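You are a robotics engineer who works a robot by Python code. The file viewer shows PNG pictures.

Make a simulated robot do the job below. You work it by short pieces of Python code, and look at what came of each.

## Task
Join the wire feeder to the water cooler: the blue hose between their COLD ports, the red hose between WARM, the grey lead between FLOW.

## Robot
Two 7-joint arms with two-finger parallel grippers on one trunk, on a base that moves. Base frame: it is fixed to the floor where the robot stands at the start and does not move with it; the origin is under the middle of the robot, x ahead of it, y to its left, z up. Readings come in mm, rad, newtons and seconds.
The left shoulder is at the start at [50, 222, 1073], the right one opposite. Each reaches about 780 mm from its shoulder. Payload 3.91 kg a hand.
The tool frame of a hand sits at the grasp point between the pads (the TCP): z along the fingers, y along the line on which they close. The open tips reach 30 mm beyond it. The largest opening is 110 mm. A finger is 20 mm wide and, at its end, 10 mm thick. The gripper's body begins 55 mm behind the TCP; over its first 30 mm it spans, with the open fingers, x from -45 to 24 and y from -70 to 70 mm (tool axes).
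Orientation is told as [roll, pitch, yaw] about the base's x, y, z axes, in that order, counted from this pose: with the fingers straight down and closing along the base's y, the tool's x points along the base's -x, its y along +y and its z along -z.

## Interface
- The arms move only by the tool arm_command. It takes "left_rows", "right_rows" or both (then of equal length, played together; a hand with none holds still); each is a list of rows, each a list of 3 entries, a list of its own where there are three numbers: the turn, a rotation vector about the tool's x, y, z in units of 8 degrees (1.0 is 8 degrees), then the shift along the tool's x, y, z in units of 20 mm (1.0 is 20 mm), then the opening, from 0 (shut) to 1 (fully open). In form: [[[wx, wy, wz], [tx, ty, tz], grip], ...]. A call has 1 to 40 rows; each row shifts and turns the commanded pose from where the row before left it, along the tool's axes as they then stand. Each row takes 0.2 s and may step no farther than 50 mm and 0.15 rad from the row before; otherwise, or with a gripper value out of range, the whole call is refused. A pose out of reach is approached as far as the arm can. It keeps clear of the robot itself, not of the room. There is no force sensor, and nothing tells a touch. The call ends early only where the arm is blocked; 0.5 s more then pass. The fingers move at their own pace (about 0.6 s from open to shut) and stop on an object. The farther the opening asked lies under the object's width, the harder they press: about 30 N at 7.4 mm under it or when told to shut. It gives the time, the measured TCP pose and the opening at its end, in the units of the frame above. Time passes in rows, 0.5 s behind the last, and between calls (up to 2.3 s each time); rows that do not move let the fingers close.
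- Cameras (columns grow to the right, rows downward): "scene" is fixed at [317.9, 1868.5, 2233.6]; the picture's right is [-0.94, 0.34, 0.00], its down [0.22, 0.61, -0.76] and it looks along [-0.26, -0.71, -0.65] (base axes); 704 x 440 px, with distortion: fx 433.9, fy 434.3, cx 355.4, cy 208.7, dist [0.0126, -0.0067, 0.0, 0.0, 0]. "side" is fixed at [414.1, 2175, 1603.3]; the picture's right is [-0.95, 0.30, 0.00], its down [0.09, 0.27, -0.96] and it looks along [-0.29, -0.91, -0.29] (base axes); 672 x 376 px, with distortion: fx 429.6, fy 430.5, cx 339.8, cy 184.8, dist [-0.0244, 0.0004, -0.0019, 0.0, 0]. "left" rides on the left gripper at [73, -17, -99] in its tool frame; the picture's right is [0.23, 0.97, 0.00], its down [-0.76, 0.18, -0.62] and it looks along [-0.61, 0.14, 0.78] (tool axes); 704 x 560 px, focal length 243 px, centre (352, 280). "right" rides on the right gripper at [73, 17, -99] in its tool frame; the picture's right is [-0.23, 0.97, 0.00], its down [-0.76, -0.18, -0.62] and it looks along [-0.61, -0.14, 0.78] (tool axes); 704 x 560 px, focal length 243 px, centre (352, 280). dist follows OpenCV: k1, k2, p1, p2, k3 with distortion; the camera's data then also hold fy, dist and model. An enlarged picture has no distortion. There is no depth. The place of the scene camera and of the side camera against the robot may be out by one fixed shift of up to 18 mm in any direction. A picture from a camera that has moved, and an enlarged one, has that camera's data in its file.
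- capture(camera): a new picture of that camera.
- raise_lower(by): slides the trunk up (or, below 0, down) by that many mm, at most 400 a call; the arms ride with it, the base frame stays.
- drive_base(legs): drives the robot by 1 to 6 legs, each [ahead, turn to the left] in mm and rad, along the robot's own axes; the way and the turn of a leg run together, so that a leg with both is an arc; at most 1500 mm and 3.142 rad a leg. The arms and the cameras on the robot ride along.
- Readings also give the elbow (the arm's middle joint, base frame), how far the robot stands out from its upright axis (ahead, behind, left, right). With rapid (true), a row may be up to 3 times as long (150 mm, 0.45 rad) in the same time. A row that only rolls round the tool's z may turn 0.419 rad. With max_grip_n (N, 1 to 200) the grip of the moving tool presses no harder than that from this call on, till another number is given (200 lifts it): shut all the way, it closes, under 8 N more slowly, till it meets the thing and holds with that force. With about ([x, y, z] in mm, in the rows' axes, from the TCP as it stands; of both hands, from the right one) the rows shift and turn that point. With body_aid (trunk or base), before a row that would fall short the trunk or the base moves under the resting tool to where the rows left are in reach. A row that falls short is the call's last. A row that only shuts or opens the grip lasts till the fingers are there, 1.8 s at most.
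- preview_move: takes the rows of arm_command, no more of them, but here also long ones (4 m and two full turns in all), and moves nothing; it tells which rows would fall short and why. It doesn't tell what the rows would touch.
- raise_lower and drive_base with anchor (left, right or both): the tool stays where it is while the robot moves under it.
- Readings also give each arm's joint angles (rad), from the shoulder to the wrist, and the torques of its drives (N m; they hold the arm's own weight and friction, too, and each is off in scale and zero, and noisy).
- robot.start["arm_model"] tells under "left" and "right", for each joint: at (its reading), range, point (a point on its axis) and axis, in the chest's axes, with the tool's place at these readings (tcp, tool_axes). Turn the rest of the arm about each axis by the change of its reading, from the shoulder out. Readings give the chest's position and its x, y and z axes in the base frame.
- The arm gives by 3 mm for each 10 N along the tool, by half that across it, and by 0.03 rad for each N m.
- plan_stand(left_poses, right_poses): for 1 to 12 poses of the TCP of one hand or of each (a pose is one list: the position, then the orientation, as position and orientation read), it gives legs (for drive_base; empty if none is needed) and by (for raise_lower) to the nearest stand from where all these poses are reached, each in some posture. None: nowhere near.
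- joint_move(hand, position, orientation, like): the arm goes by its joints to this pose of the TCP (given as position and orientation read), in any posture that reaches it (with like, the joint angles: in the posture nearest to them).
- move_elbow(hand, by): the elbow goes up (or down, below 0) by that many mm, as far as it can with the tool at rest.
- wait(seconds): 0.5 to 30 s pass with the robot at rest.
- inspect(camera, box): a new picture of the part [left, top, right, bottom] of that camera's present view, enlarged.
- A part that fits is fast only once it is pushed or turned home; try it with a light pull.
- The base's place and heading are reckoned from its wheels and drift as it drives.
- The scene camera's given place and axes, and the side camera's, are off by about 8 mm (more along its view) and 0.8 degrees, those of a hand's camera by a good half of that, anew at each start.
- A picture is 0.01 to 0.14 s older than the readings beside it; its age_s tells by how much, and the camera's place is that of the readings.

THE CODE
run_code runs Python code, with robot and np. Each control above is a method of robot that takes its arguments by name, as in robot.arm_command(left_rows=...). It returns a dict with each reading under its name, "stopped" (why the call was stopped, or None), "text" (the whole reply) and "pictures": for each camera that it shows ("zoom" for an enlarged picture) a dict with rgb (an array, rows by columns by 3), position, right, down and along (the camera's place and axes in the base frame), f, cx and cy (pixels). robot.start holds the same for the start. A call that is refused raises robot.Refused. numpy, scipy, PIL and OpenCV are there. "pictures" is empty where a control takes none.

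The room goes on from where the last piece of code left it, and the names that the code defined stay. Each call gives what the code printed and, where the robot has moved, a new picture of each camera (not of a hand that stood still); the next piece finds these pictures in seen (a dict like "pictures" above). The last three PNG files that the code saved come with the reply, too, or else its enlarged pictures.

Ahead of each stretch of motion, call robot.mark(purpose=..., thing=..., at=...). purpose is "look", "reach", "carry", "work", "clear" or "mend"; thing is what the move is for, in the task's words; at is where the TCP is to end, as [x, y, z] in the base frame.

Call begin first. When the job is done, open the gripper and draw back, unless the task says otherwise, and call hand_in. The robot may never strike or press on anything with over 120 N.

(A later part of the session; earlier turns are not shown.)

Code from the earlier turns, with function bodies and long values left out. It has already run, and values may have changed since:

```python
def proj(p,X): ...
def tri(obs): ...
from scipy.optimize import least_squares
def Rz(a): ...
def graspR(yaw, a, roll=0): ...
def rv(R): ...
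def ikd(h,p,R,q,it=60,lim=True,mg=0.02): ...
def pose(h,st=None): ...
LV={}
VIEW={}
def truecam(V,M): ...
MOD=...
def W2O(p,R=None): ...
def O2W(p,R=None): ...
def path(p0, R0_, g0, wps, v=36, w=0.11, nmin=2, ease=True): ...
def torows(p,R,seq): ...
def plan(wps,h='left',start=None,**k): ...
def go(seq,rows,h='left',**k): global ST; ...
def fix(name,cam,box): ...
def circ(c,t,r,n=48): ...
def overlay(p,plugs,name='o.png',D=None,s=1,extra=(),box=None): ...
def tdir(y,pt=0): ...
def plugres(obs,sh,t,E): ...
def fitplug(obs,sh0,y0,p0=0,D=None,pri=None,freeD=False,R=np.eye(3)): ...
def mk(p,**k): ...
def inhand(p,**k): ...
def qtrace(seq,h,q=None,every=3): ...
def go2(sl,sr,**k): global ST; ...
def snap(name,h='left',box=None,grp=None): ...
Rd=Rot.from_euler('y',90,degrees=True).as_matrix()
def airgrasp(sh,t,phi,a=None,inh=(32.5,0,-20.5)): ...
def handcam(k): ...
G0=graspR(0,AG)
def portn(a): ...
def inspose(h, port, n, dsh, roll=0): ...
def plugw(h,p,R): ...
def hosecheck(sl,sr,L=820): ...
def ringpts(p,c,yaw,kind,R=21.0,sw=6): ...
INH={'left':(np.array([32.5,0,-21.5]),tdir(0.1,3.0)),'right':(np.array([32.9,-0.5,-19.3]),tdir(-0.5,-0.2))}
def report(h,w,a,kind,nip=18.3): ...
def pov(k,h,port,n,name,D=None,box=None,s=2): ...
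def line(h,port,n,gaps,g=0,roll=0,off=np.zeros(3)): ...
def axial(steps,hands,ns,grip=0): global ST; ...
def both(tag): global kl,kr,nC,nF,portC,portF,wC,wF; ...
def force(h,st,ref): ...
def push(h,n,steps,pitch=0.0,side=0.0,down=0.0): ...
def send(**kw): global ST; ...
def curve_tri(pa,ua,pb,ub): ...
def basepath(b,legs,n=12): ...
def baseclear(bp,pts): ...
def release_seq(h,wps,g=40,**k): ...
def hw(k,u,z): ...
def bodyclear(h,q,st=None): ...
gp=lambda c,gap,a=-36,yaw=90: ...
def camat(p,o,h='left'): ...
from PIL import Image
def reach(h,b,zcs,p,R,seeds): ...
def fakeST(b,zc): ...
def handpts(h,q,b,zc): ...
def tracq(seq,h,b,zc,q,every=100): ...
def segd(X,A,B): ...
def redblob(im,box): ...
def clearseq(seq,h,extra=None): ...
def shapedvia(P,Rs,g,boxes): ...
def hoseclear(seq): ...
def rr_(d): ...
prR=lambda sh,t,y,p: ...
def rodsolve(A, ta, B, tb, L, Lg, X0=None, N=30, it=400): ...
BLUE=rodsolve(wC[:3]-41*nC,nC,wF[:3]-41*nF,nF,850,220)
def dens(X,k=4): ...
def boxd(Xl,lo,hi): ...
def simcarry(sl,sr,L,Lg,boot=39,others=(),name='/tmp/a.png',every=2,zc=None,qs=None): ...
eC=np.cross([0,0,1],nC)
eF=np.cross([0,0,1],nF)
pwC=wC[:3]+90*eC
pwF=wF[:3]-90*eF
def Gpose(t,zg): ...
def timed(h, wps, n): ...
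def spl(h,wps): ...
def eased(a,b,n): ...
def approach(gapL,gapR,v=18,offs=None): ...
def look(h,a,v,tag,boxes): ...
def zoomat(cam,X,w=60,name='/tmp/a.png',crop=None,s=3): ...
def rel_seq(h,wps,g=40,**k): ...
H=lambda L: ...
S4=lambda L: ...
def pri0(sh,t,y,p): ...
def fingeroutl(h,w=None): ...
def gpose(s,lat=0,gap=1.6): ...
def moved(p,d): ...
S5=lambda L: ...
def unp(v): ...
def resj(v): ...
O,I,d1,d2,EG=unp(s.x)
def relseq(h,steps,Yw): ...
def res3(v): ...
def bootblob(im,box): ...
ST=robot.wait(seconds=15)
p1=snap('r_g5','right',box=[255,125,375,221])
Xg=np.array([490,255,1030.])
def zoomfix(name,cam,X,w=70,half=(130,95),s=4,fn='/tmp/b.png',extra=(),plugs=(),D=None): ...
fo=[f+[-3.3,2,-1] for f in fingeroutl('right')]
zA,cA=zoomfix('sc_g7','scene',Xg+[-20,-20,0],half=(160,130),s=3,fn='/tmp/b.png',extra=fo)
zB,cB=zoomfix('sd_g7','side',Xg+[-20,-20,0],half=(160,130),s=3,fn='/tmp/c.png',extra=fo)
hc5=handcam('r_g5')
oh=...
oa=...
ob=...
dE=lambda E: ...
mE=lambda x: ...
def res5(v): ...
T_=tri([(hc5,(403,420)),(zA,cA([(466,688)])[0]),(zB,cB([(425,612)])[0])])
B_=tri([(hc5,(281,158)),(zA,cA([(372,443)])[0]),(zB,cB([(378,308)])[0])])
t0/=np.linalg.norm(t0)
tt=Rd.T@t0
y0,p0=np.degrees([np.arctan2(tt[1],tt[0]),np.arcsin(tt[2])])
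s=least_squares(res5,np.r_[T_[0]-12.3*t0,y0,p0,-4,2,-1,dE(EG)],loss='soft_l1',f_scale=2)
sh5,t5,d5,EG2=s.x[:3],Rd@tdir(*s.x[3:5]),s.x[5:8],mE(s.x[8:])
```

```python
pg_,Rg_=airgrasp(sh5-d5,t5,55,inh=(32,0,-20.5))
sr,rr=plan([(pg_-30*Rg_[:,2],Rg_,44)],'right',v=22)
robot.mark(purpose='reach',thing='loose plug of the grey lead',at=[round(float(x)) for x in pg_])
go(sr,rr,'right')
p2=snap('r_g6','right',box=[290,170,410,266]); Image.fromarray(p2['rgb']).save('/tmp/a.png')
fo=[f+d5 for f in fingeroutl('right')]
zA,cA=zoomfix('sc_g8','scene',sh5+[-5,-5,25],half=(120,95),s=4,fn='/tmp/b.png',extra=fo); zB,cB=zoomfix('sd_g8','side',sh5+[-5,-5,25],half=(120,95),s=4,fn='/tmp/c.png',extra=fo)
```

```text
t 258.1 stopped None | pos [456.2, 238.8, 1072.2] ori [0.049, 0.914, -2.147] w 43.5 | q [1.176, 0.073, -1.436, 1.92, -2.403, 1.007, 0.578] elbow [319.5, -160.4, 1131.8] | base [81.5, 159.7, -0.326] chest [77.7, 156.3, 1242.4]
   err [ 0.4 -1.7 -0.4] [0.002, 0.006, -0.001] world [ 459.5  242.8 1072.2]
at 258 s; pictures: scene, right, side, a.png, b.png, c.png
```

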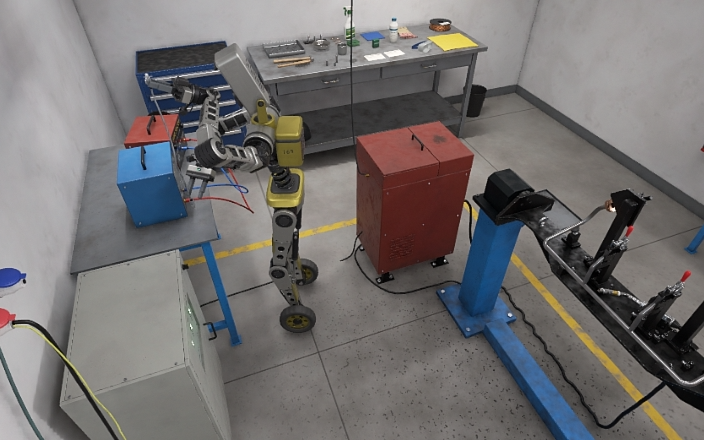

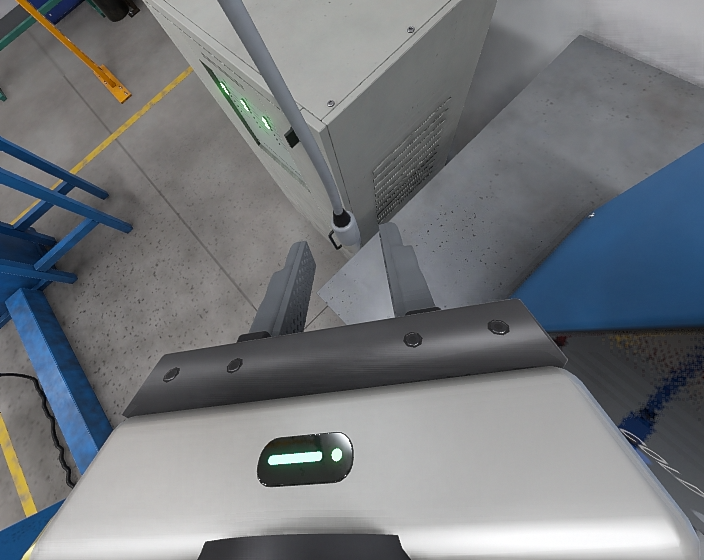

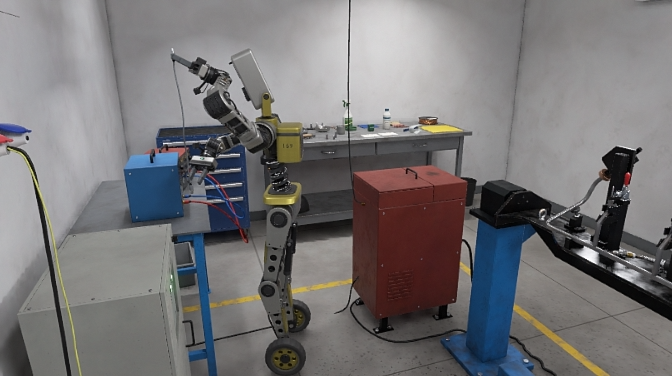

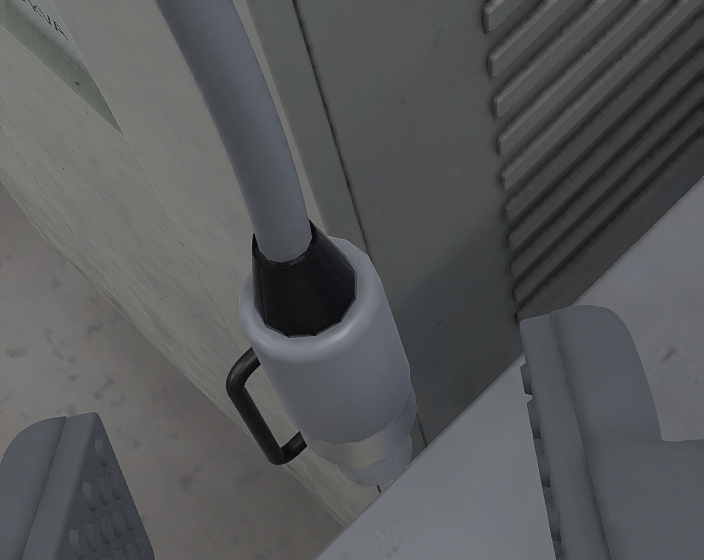

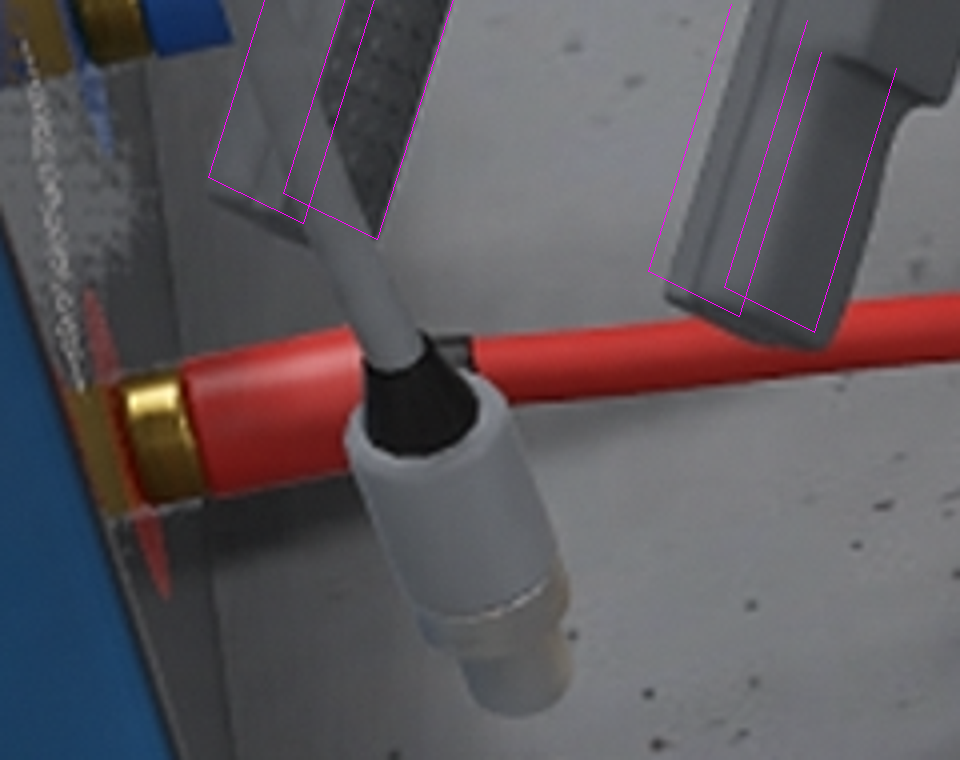

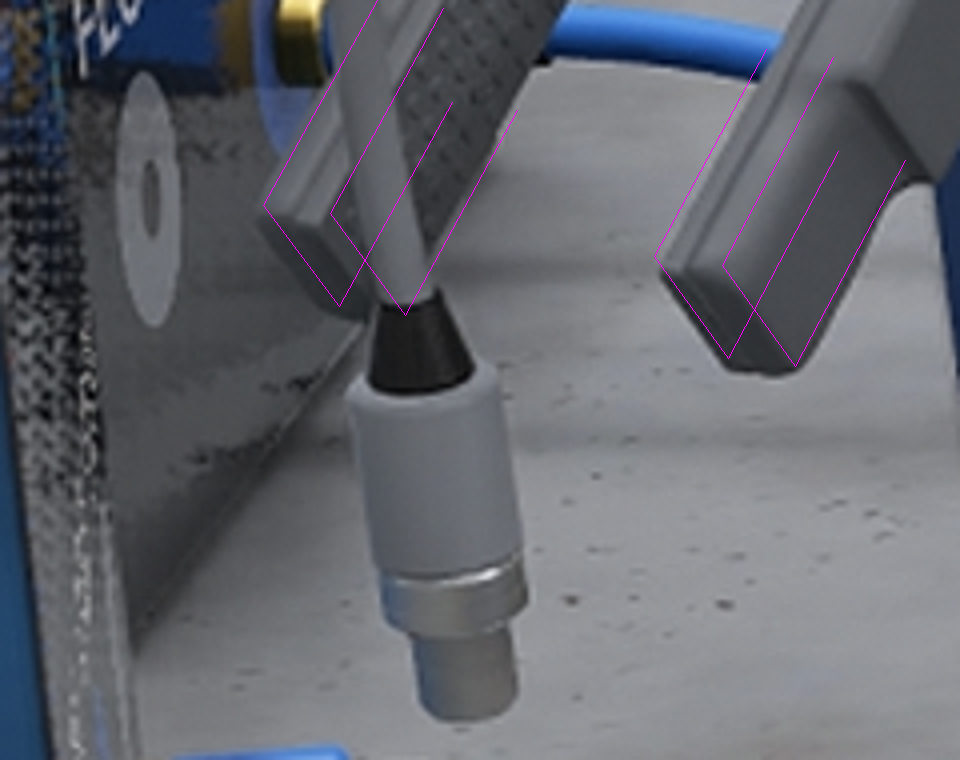

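```python
hc6=handcam('r_g6')
oh6=dict(s_col=[(245,335),(270,382),(298,430),(380,282),(395,322),(408,365)],s_ring=[(415,400)],s_nip=[(411,445)],f_nip=[(375,486),(400,475),(355,482)],f_ring=[(345,466),(380,460)],f_col=[(335,444),(375,436),(400,415)],r_boot=[(280,268),(305,255),(256,255)],f_boot=[(295,337),(335,323),(355,297),(265,323)])
oa6=dict(s_col=cA([(360,490),(410,605),(520,440),(552,545)]),f_nip=cA([(520,717)]),f_col=cA([(495,612)]),f_ring=cA([(500,655)]),r_boot=cA([(395,372)]),f_boot=cA([(420,457)]))
ob6=dict(s_col=cB([(353,430),(373,545),(503,410),(520,530)]),s_nip=cB([(417,675),(516,665)]),f_nip=cB([(470,721)]),f_col=cB([(452,579)]),f_ring=cB([(458,636)]),r_boot=cB([(408,305)]),f_boot=cB([(420,393)]))
def res6(v):
    sh,t,d,E=v[:3],Rd@tdir(v[3],v[4]),v[5:8],mE(v[11:])
    r=list(np.array(plugres(mk(moved(hc6,d),**oh6)+mk(moved(hc5,v[8:11]),**oh),sh,t,E))/0.15)+list(np.array(plugres(mk(zA,**oa6)+mk(zB,**ob6),sh,t,E))/0.3)
    return np.r_[r,(d-[-4.1,1.5,-1.9])/[0.6,1.2,0.6],(v[8:11]-[-4,2,-1.3])/[0.8,1.5,0.8],(v[11:]-dE(EG))/0.4]
s=least_squares(res6,np.r_[sh5,-5.7,-1.4,-4.1,1.5,-1.9,d5,dE(EG2)],loss='soft_l1',f_scale=2); print(s.x,s.cost)
sh6,t6,d6,EG2=s.x[:3],Rd@tdir(*s.x[3:5]),s.x[5:8],mE(s.x[11:]); print(t6.round(3).tolist(),np.round(s.x[11:],2).tolist())
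pg_,Rg_=airgrasp(sh6-d6,t6,55,inh=(32,0,-20.5)); p,R=pose('right'); tp,tR=W2O(pg_,Rg_); print('step in tool axes',R.T@(tp-p),np.degrees(rv(R.T@tR)))
if s.cost<60 and abs((R.T@(tp-p))[2]-30)<5:
    sr=path(p,R,44,[(tp,tR,30)],v=12); sr+=[(tp,tR,30),(tp,tR,22),(tp,tR,0),(tp,tR,0)]
    go(sr,torows(p,R,sr),'right')
    p3=snap('r_g7','right',box=[290,205,410,301]); Image.fromarray(p3['rgb']).resize((1408,1120),Image.BICUBIC).save('/tmp/a.png')
    zB,cB=zoomfix('sd_g9','side',sh5+[-5,-5,25],half=(120,95),s=4,fn='/tmp/c.png',plugs=[(sh6,t6)],D=EG2)
    p4=snap('l_g7','left',box=[285,205,405,301]); Image.fromarray(p4['rgb']).resize((1408,1120),Image.BICUBIC).save('/tmp/b.png')
```

```text
[ 481.   278.4 1019.5   -5.8   -1.5   -3.4    2.6   -1.9   -3.2    1.3   -1.   -11.7    5.4    7.     7.8   29.3    8.2   39.2    5.9    3.2] 22.94404714043466
[-0.026, -0.101, -0.995] [-11.7, 5.39, 7.03, 7.83, 29.34, 8.24, 39.17, 5.85, 3.24]
step in tool axes [ 1.2 -0.3 29.4] [-0.2 -0.  -0.3]
t 260.2 stopped None | pos [471.4, 259.8, 1054.5] ori [0.067, 0.915, -2.128] w 15.4 | q [1.168, 0.005, -1.478, 1.806, -2.429, 0.948, 0.562] elbow [321.8, -139.2, 1127.9] | base [81.5, 159.7, -0.326] chest [77.7, 156.3, 1242.9]
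   err [ 1.1  1.5 -0.7] [-0.001, -0.005, 0.003] world [ 474.6  263.9 1054.5]
at 260 s; pictures: scene, right, side, a.png, c.png, b.png
```

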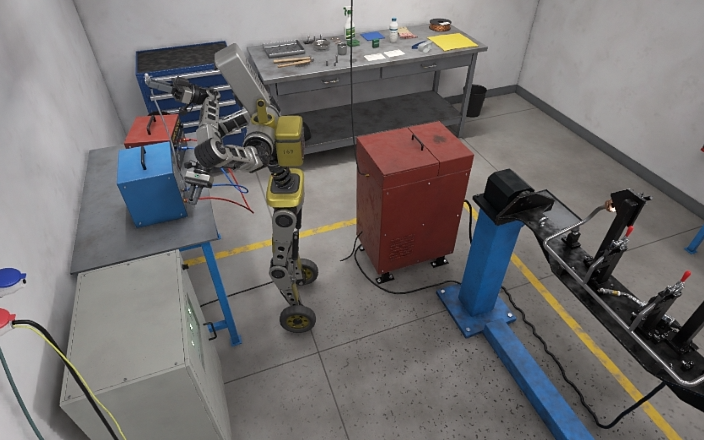

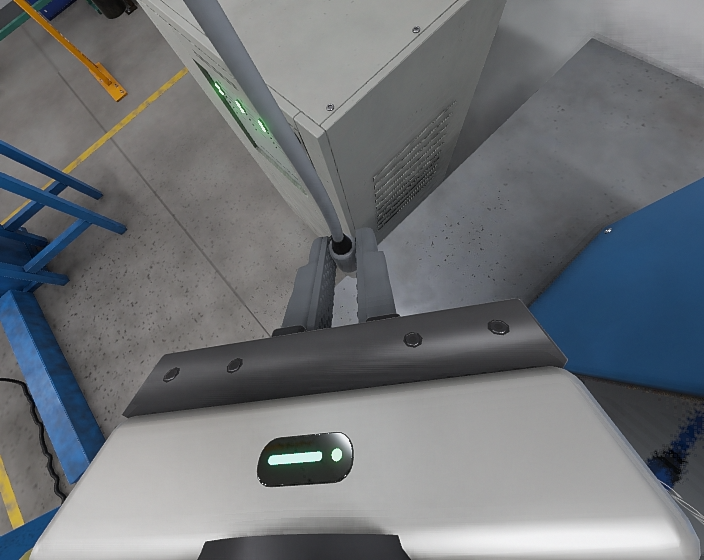

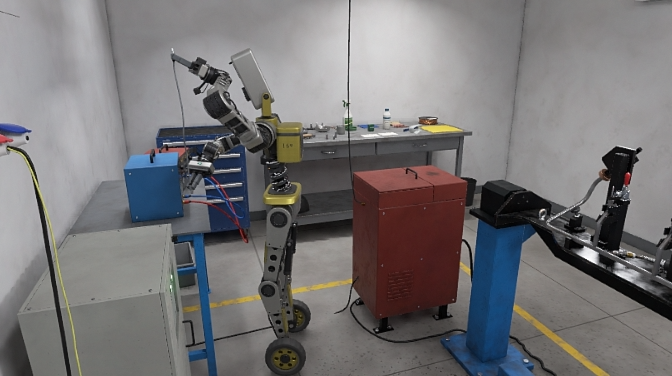

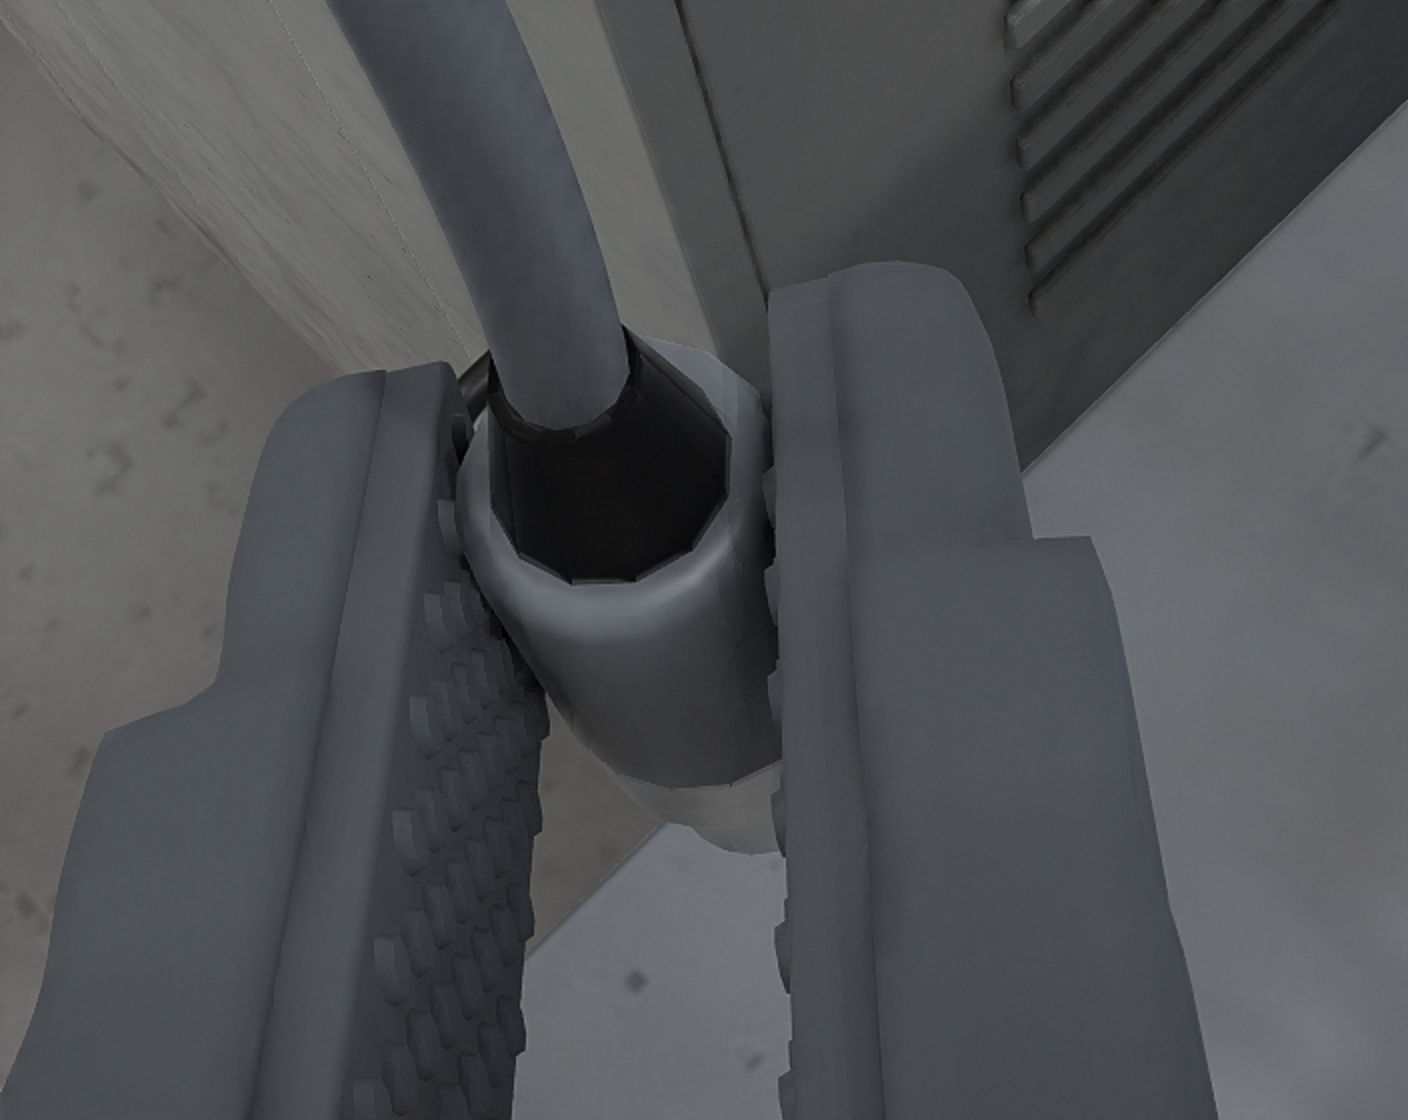

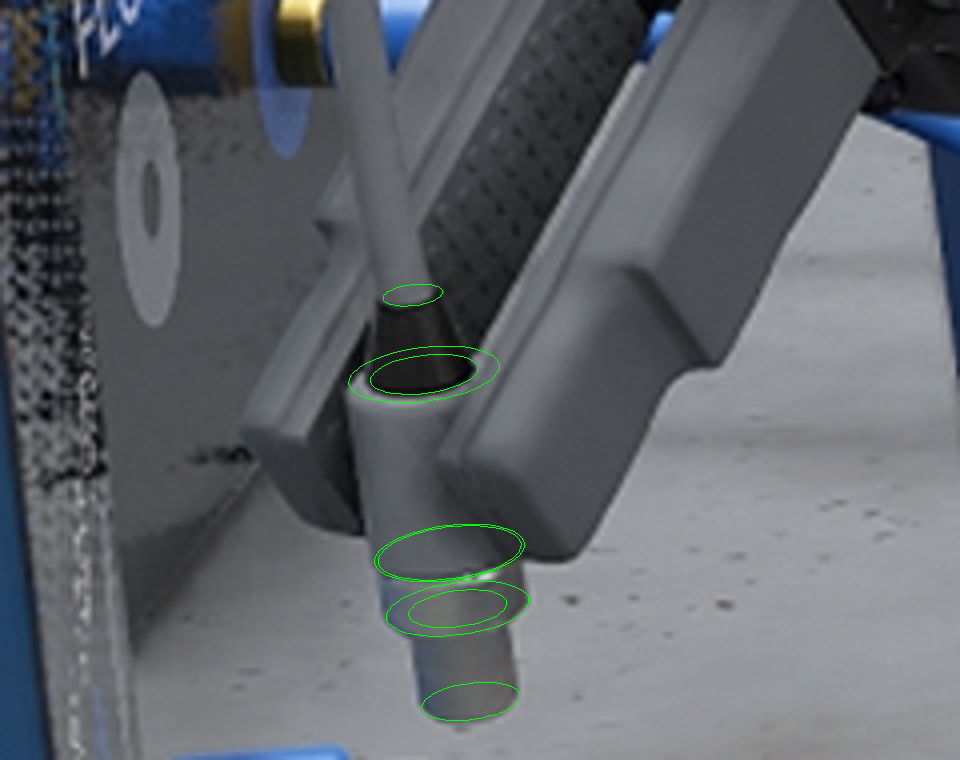

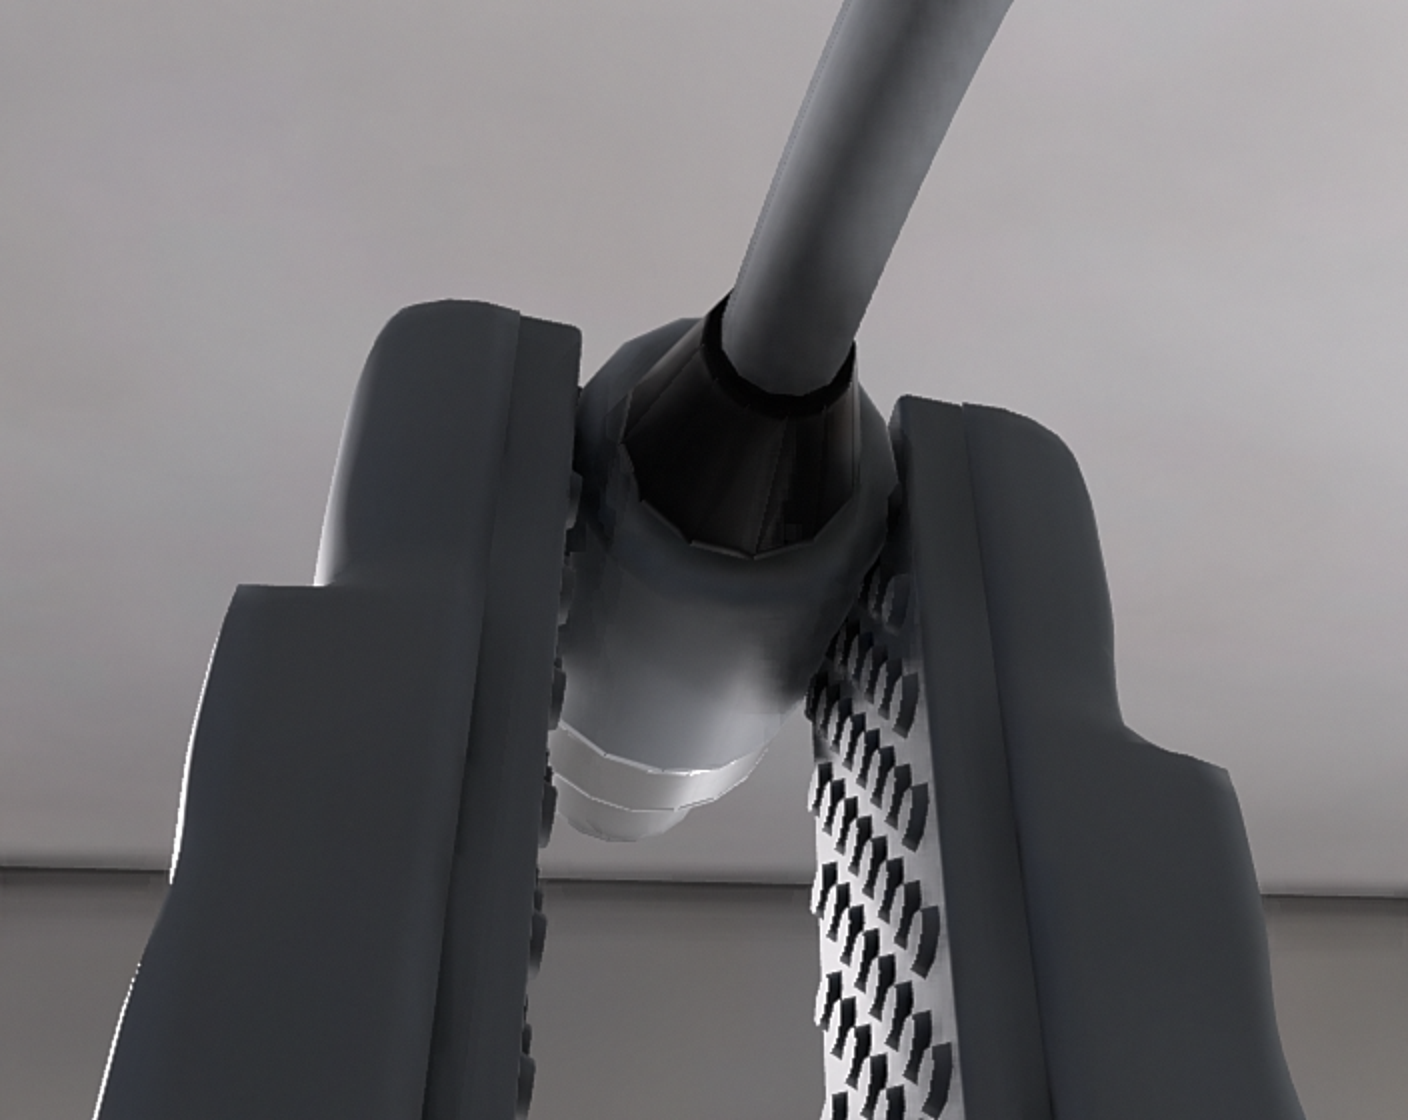

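```python
tcl,o,_=inhand(LV['l_g7'],s_col=H([(870,585),(835,655),(800,718)]),f_col=H([(668,771),(603,755),(740,760)]),f_ring=H([(650,811),(588,796),(715,800)]),f_nip=H([(620,842),(575,829),(670,828)]),r_boot=H([(790,418),(738,400),(838,398),(703,338)]),f_boot=H([(755,558),(692,544),(815,541),(640,500),(622,443),(855,497)]))
shL,tL,_=fitplug(o,np.array([31,0,-22.]),0,1,D=EG2,pri=lambda sh,t,y,p:[y/0.3]); INH['left']=(shL,tL)
tcr,o,_=inhand(LV['r_g7'],s_col=H([(490,600),(550,700),(590,750)]),f_col=H([(672,788),(730,785),(620,772),(775,762)]),f_ring=H([(665,820),(695,828)]),f_nip=H([(755,854),(720,848)]),r_boot=H([(575,440),(525,432),(618,418),(492,398),(640,372)]),f_boot=H([(572,583),(636,580),(520,556),(693,548),(727,497),(492,510)]))
shR,tR_,_=fitplug(o,np.array([32,0,-20.5]),0,0,D=EG2,pri=lambda sh,t,y,p:[y/0.3,p/0.7]); 
shR,tR_,_=fitplug(o,np.array([32,0,-20.5]),0,0,D=EG2,pri=lambda sh,t,y,p:[y/0.3,p/0.7,(sh[0]-32)/0.7,(sh[2]+20.5)/0.7]); INH['right']=(shR,tR_)
nC=tdir(0.9); nF=tdir(-11.2); pfC=np.array([539.5,-7.6,908.4])-90*eC; pfF=np.array([523.1,-404.3,908.5])+90*eF
ROLL={'left':0,'right':20}
fL=inspose('left',pfC,nC,65,0); fR=inspose('right',pfF,nF,65,20)
RED=rodsolve(pwC-41*nC,nC,pwF-41*nF,nF,1095,215)
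FL=spl('left',[(0.3,(515,230,1440),graspR(0,90)),(0.6,(470,70,1215),graspR(-5,55)),(0.82,(438,-75,1040),graspR(-2,37)),(1,*fL)])
FR=spl('right',[(0.3,(435,60,1090),Gpose((0.3,-0.3,-0.9),(-0.1,-1,0.2))),(0.6,(430,-185,1085),Gpose((0.8,-0.35,-0.45),(0.1,-0.7,0.7))),(0.82,(432,-295,1010),Gpose((0.96,-0.24,-0.12),(0,-0.42,0.9))),(1,*fR)])
ua=eased(0,1,34); sl=FL(ua); sr=FR(ua)
def handhand(sl,sr):
    b=ST['robot x, y, heading']; B=Rz(b[2]); c=np.array(ST['chest position']); q={h:np.array(ST[h+'_joint angles']) for h in ('left','right')}; o=[]
    for a_,b_ in zip(sl,sr):
        X={}
        for h,x in (('left',a_),('right',b_)):
            q[h],e,pts=ikd(h,B.T@(x[0]-c),B.T@x[1],q[h]); X[h]=np.vstack([handpts(h,q[h],[c[0],c[1],b[2]],c[2])[0],x[0]+x[1][:,2]*30,x[0]+x[1]@G0.T@[48,0,-21]])
        o.append(round(np.linalg.norm(X['left'][:,None]-X['right'][None],axis=2).min()))
    print('hand to hand',o)
handhand(sl,sr)
Xg=simcarry(sl,sr,525,170,others=[BLUE,RED],every=2); hosecheck(sl,sr,525)
r=robot.preview_move(left_rows=torows(*pose('left'),sl+line('left',pfC,nC,[40,15,-12])),right_rows=torows(*pose('right'),sr+line('right',pfF,nF,[40,15,-12],roll=20))); print(r['text'])
qtrace(sl+line('left',pfC,nC,[40,15,-12]),'left',every=4); qtrace(sr+line('right',pfF,nF,[40,15,-12],roll=20),'right',every=4)
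```

```text
shoulder [ 29.   -0.4 -21.1] tip [ 40.7  -0.3 -21. ] yaw,pitch [0.5 0.3] res [ 0.2  0.3  0.3 -0.2 -0.1 -0.1 -0.1  0.   0.   0.1  0.1  0.   0.2  0.2  0.1  0.4 -0.2 -0.1 -0.2  0.  -0.  -0.1] 
shoulder [ 31.9  -0.  -19.5] tip [ 43.6  -0.1 -19.5] yaw,pitch [-0.3 -0.2] res [-0.   0.2 -0.2 -0.2 -0.1 -0.1 -0.2  0.1  0.1  0.1  0.1  0.  -0.1  0.2  0.1  0.3  0.  -0.   0.1  0.   0.1  0.2] 
shoulder [ 32.3  -0.1 -19.6] tip [ 44.   -0.2 -19.6] yaw,pitch [-0.3 -0.1] res [-0.   0.2 -0.2 -0.2 -0.1 -0.1 -0.2  0.1  0.1  0.1  0.1 -0.  -0.2  0.2  0.1  0.3  0.  -0.   0.1  0.   0.1  0.2] 
hand to hand [236, 231, 221, 209, 199, 191, 183, 177, 173, 171, 170, 169, 168, 168, 169, 170, 172, 173, 171, 167, 163, 156, 149, 141, 133, 127, 121, 115, 111, 107, 104, 102, 101, 100]
0 [0, 0] d 501 {'left': (49, 122, 'box', 363, 'oth', 556), 'right': (56, 146, 'box', 67, 'oth', 180)} body 262 oth 248 furn 151
2 [0, 0] d 478 {'left': (41, 104, 'box', 352, 'oth', 544), 'right': (56, 146, 'box', 54, 'oth', 178)} body 232 oth 233 furn 129
4 [0, 0] d 448 {'left': (36, 93, 'box', 335, 'oth', 526), 'right': (56, 146, 'box', 53, 'oth', 183)} body 193 oth 215 furn 104
6 [0, 0] d 419 {'left': (34, 91, 'box', 313, 'oth', 504), 'right': (57, 147, 'box', 57, 'oth', 196)} body 167 oth 201 furn 90
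8 [0, 0] d 392 {'left': (33, 97, 'box', 290, 'oth', 480), 'right': (57, 147, 'box', 62, 'oth', 203)} body 152 oth 193 furn 93
10 [0, 0] d 370 {'left': (32, 107, 'box', 268, 'oth', 454), 'right': (57, 148, 'box', 65, 'oth', 205)} body 149 oth 189 furn 100
12 [0, 0] d 348 {'left': (34, 118, 'box', 246, 'oth', 424), 'right': (57, 148, 'box', 70, 'oth', 214)} body 147 oth 189 furn 105
14 [0, 0] d 324 {'left': (38, 128, 'box', 228, 'oth', 390), 'right': (58, 148, 'box', 77, 'oth', 234)} body 146 oth 186 furn 109
16 [0, 0] d 301 {'left': (45, 136, 'box', 215, 'oth', 356), 'right': (58, 149, 'box', 85, 'oth', 263)} body 147 oth 198 furn 113
18 [0, 0] d 280 {'left': (51, 141, 'box', 185, 'oth', 327), 'right': (58, 149, 'box', 96, 'oth', 259)} body 149 oth 222 furn 115
20 [0, 0] d 262 {'left': (57, 144, 'box', 159, 'oth', 297), 'right': (58, 148, 'box', 113, 'oth', 235)} body 153 oth 224 furn 96
22 [0, 0] d 243 {'left': (58, 146, 'box', 135, 'oth', 264), 'right': (57, 148, 'box', 130, 'oth', 205)} body 158 oth 196 furn 88
24 [0, 0] d 225 {'left': (58, 147, 'box', 116, 'oth', 222), 'right': (57, 148, 'box', 116, 'oth', 174)} body 163 oth 165 furn 101
26 [0, 0] d 211 {'left': (58, 148, 'box', 101, 'oth', 180), 'right': (57, 147, 'box', 105, 'oth', 145)} body 172 oth 136 furn 107
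28 [0, 0] d 203 {'left': (59, 148, 'box', 95, 'oth', 143), 'right': (57, 147, 'box', 98, 'oth', 118)} body 178 oth 110 furn 108
30 [0, 0] d 198 {'left': (59, 149, 'box', 90, 'oth', 110), 'right': (57, 146, 'box', 93, 'oth', 88)} body 185 oth 95 furn 89
32 [0, 0] d 197 {'left': (59, 149, 'box', 84, 'oth', 87), 'right': (57, 146, 'box', 92, 'oth', 65)} body 190 oth 88 furn 64
33 [0, 0] d 197 {'left': (59, 149, 'box', 83, 'oth', 83), 'right': (57, 146, 'box', 91, 'oth', 61)} body 191 oth 87 furn 60
{'left': [1.43, -0.33, -1.97, 1.24, 1.04, -1.43, 2.07], 'right': [1.1, 1.24, -1.54, 1.68, -1.6, 0.54, -2.81]}
dist [499, 490, 476, 461, 446, 431, 417, 403, 390, 379, 369, 358, 346, 334, 322, 311, 300, 289, 279, 270, 261, 252, 242, 233, 224, 217, 211, 207, 203, 200, 198, 197, 196, 196]
twist change [0.0, -2.0, -6.0, -9.0, -12.0, -15.0, -17.0, -18.0, -17.0, -16.0, -12.0, -7.0, 0.0, 10.0, 20.0, 31.0, 42.0, 51.0, 59.0, 66.0, 71.0, 74.0, 75.0, 76.0, 75.0, 74.0, 74.0, 74.0, 73.0, 73.0, 71.0, 69.0, 67.0, 66.0]
every row is in reach
0 0.0 [2.68, 0.92, -1.64, 2.28, 0.49, -1.79, 1.25] elbow [ 354.9  539.  1417.6] wrist [ 314.6  260.8 1482.8] 376
4 0.0 [2.61, 0.92, -1.61, 2.29, 0.64, -1.8, 1.32] elbow [ 364.9  536.2 1411.3] wrist [ 321.9  257.5 1473.2] 376
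8 0.0 [2.52, 0.87, -1.59, 2.33, 0.8, -1.83, 1.45] elbow [ 381.7  520.2 1410.4] wrist [ 324.9  240.1 1451. ] 376
12 0.0 [2.4, 0.76, -1.57, 2.36, 0.99, -1.87, 1.64] elbow [ 406.3  484.8 1413.1] wrist [ 322.4  208.7 1420.9] 353
16 0.0 [2.22, 0.49, -1.59, 2.32, 1.13, -1.9, 1.92] elbow [ 443.1  400.6 1408.2] wrist [ 314.5  144.8 1371. ] 305
20 0.0 [2.01, 0.2, -1.66, 2.13, 1.16, -1.83, 2.09] elbow [ 466.1  304.9 1366.6] wrist [ 316.1   64.8 1310.1] 240
24 0.0 [1.78, -0.13, -1.76, 1.73, 1.13, -1.7, 2.12] elbow [ 453.1  208.  1298.9] wrist [ 318.6  -38.6 1232.5] 171
28 0.0 [1.58, -0.28, -1.88, 1.44, 1.08, -1.56, 2.1] elbow [ 434.2  170.5 1239.9] wrist [ 330.3  -85.1 1154.9] 123
32 0.2 [1.44, -0.33, -1.96, 1.25, 1.04, -1.44, 2.07] elbow [ 421.   159.5 1199.4] wrist [ 345.2  -98.8 1095. ] 101
36 0.0 [1.43, -0.28, -1.96, 1.05, 1.05, -1.31, 1.86] elbow [ 430.   171.2 1195.3] wrist [ 424.   -98.  1091.2] 75
0 0.1 [1.18, 0.02, -1.48, 1.82, -2.41, 0.94, 0.54] elbow [ 324.2 -141.8 1130.6] wrist [ 384.2  137.6 1172.1] 130
4 0.0 [1.31, 0.27, -1.49, 2.0, -2.13, 0.86, 0.23] elbow [ 306.  -215.2 1168.1] wrist [ 380.8   62.2 1196.5] 145
8 0.0 [1.42, 0.57, -1.5, 2.09, -1.72, 0.82, -0.33] elbow [ 257.3 -286.  1204.9] wrist [ 382.6  -26.3 1219. ] 157
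12 0.0 [1.44, 0.83, -1.46, 2.08, -1.43, 0.94, -0.99] elbow [ 195.  -331.1 1217.7] wrist [ 385.  -114.2 1232.9] 165
16 0.0 [1.44, 1.07, -1.41, 2.02, -1.33, 1.08, -1.61] elbow [ 129.9 -356.3 1224.8] wrist [ 375.7 -205.8 1242.9] 187
20 0.0 [1.42, 1.22, -1.39, 1.93, -1.37, 1.11, -2.12] elbow [  85.1 -364.  1228.4] wrist [ 359.1 -274.1 1243.2] 226
24 0.0 [1.32, 1.31, -1.43, 1.83, -1.44, 0.96, -2.56] elbow [  57.2 -364.9 1222. ] wrist [ 342.7 -328.6 1198.3] 213
28 0.0 [1.21, 1.31, -1.48, 1.78, -1.53, 0.74, -2.74] elbow [  54.2 -363.8 1210.4] wrist [ 333.  -339.7 1139.5] 188
32 0.2 [1.11, 1.24, -1.53, 1.69, -1.6, 0.56, -2.81] elbow [  67.8 -361.2 1192.7] wrist [ 333.6 -338.8 1082.3] 169
36 0.0 [1.15, 1.0, -1.49, 1.35, -1.47, 0.63, -2.97] elbow [ 136.4 -346.1 1171.4] wrist [ 409.4 -353.5 1077.8] 93
at 260 s; pictures: scene, side, a.png
```

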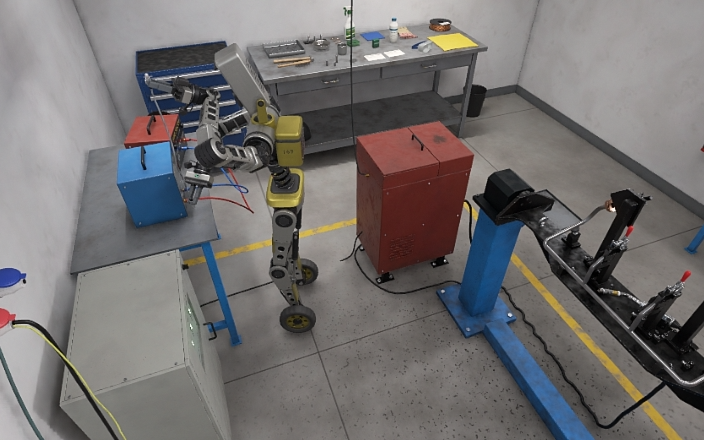

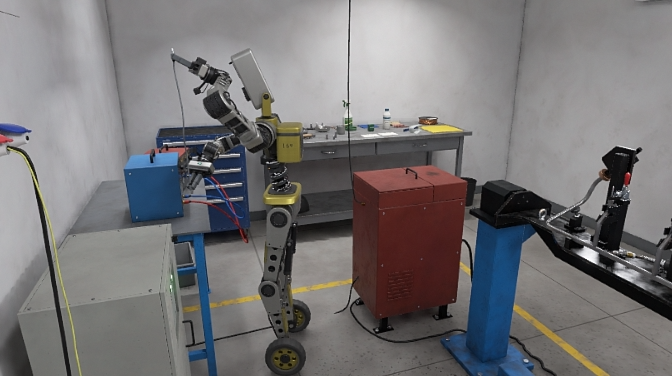

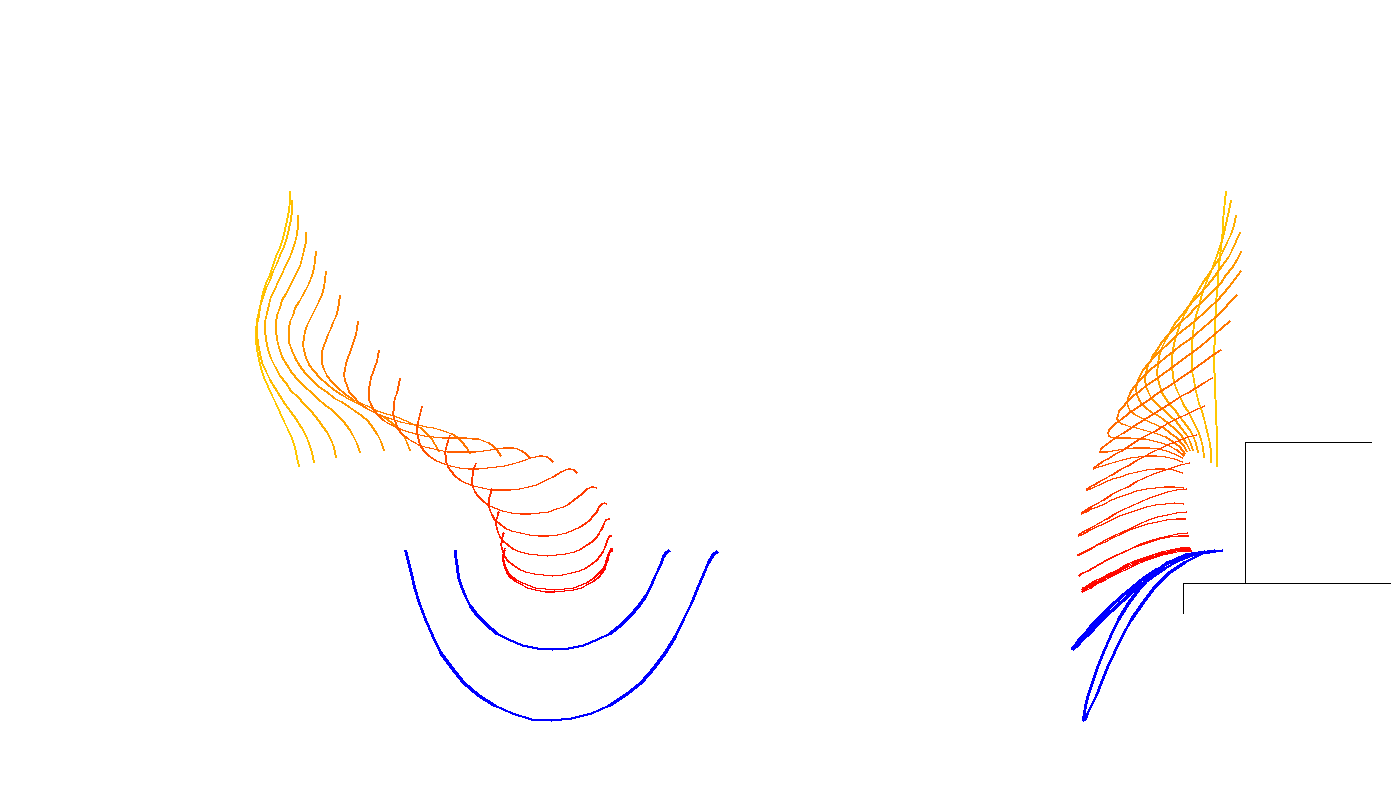

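```python
ROLL={'left':-8,'right':18}
INH['left']=(np.array([30.3,-0.2,-21.7]),tdir(0.3,0.3))
fL=inspose('left',pfC,nC,65,ROLL['left']); fR=inspose('right',pfF,nF,65,ROLL['right'])
FL=spl('left',[(0.3,(515,230,1440),graspR(0,90)),(0.6,(470,70,1215),graspR(-5,55,-4)),(0.82,(438,-72,1040),graspR(-2,37,-8)),(1,*fL)])
FR=spl('right',[(0.3,(435,60,1090),Gpose((0.3,-0.3,-0.9),(-0.1,-1,0.2))),(0.6,(430,-185,1085),Gpose((0.8,-0.35,-0.45),(0.1,-0.7,0.7))),(0.82,(432,-295,1010),Gpose((0.96,-0.24,-0.12),(0,-0.40,0.9))),(1,*fR)])
ua=eased(0,1,34); sl=FL(ua); sr=FR(ua)
r=robot.preview_move(left_rows=torows(*pose('left'),sl+line('left',pfC,nC,[40,15,-14],roll=-8)),right_rows=torows(*pose('right'),sr+line('right',pfF,nF,[40,15,-14],roll=18))); print(r['text'])
if 'every row is in reach' in r['text']:
    robot.mark(purpose='carry',thing='grey lead',at=[round(float(x)) for x in fL[0]])
    go2(sl,sr)
```

```text
every row is in reach
t 267.3 stopped None | pos [442.7, -96.9, 928.2] ori [-0.161, -0.555, 0.093] w 15.3 | q [1.47, -0.265, -2.009, 1.377, 0.972, -1.332, 2.234] elbow [430.6, 174.7, 1205.9] | base [81.5, 159.7, -0.326] chest [77.8, 156.1, 1242.9]
   err [ 1.3  2.8 -1.8] [0.003, -0.007, 0.001] world [446.9 -92.9 928.2]
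t 267.3 stopped None | pos [437.3, -306.7, 926.5] ori [0.367, -0.527, -0.387] w 15.4 | q [1.107, 1.241, -1.539, 1.7, -1.677, 0.559, -2.754] elbow [67.0, -363.2, 1193.0] | base [81.5, 159.7, -0.326] chest [77.8, 156.1, 1242.9]
   err [-1.9  0.4 -0.5] [0.002, 0.005, -0.002] world [ 442.1 -302.7  926.5]
at 267 s; pictures: scene, right, left, side
```

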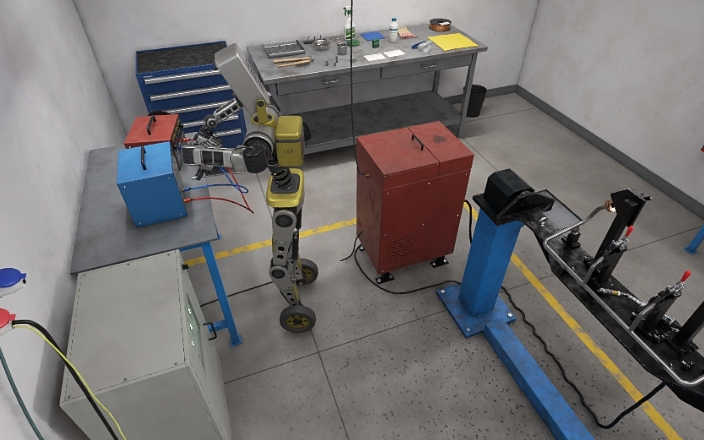

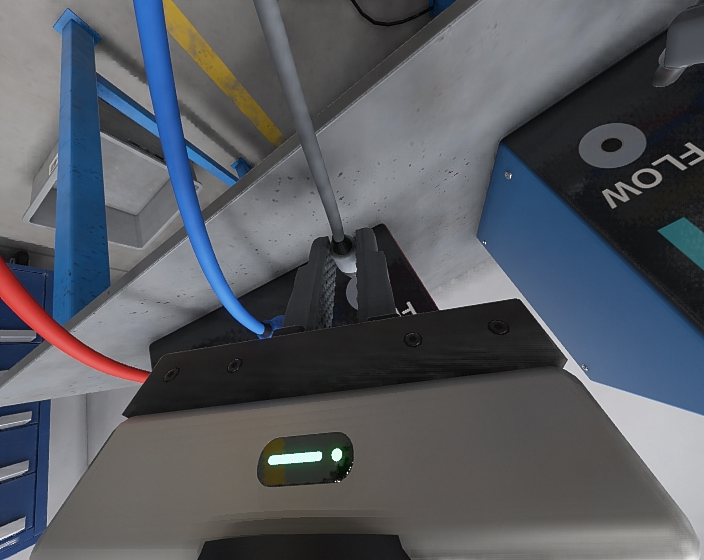

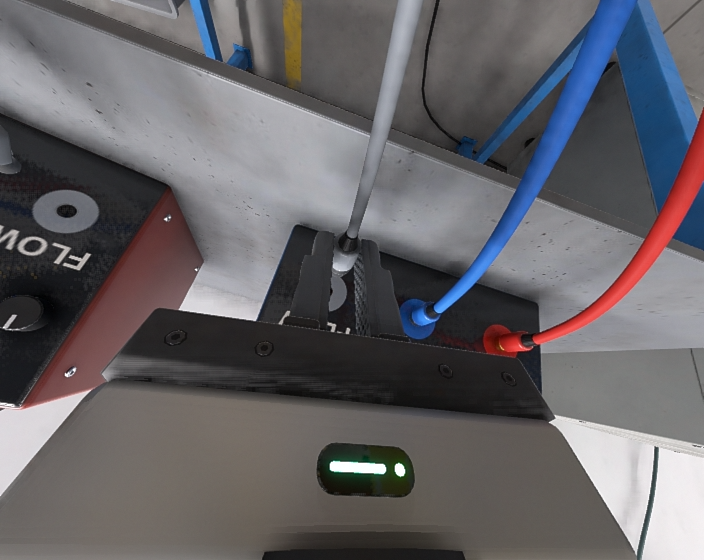

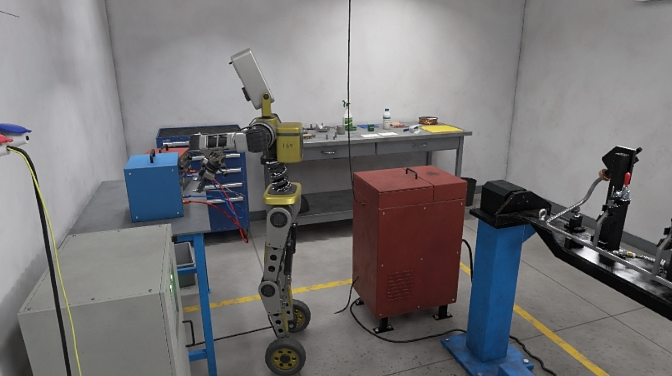

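```python
BL=[[0,120,150,240],[365,270,485,366],[445,295,565,391],[280,225,400,321]]; BR=[[554,40,704,160],[554,90,694,202],[225,275,345,371],[290,225,410,321]]
def snaps(tag):
    K={}
    for h,B_ in (('left',BL),('right',BR)):
        K[h]=[]
        for i,b in enumerate(B_): k='%s_%s%d'%(h[0],tag,i); snap(k,h,box=b); K[h].append(k)
    return K
K=snaps('fa')
Image.fromarray(np.vstack([np.hstack([LV[k]['rgb'] for k in (K['left'][0],K['left'][3])]),np.hstack([LV[k]['rgb'] for k in (K['right'][0],K['right'][3])])])).save('/tmp/a.png')
s_,t_,_=plugw('left',*O2W(*pose('left')))
zB,cB=zoomfix('sd_fa','side',s_+[25,0,0],half=(130,80),s=4,fn='/tmp/b.png',plugs=[(s_,t_)],D=EG2,extra=fingeroutl('left')+[circ(pfC,nC,19.08)])
zA,cA=zoomfix('sc_fa','scene',s_+[25,0,0],half=(130,80),s=4,fn='/tmp/c.png',plugs=[(s_,t_)],D=EG2,extra=fingeroutl('left')+[circ(pfC,nC,19.08)])
```

```text
at 268 s; pictures: a.png, b.png, c.png
```

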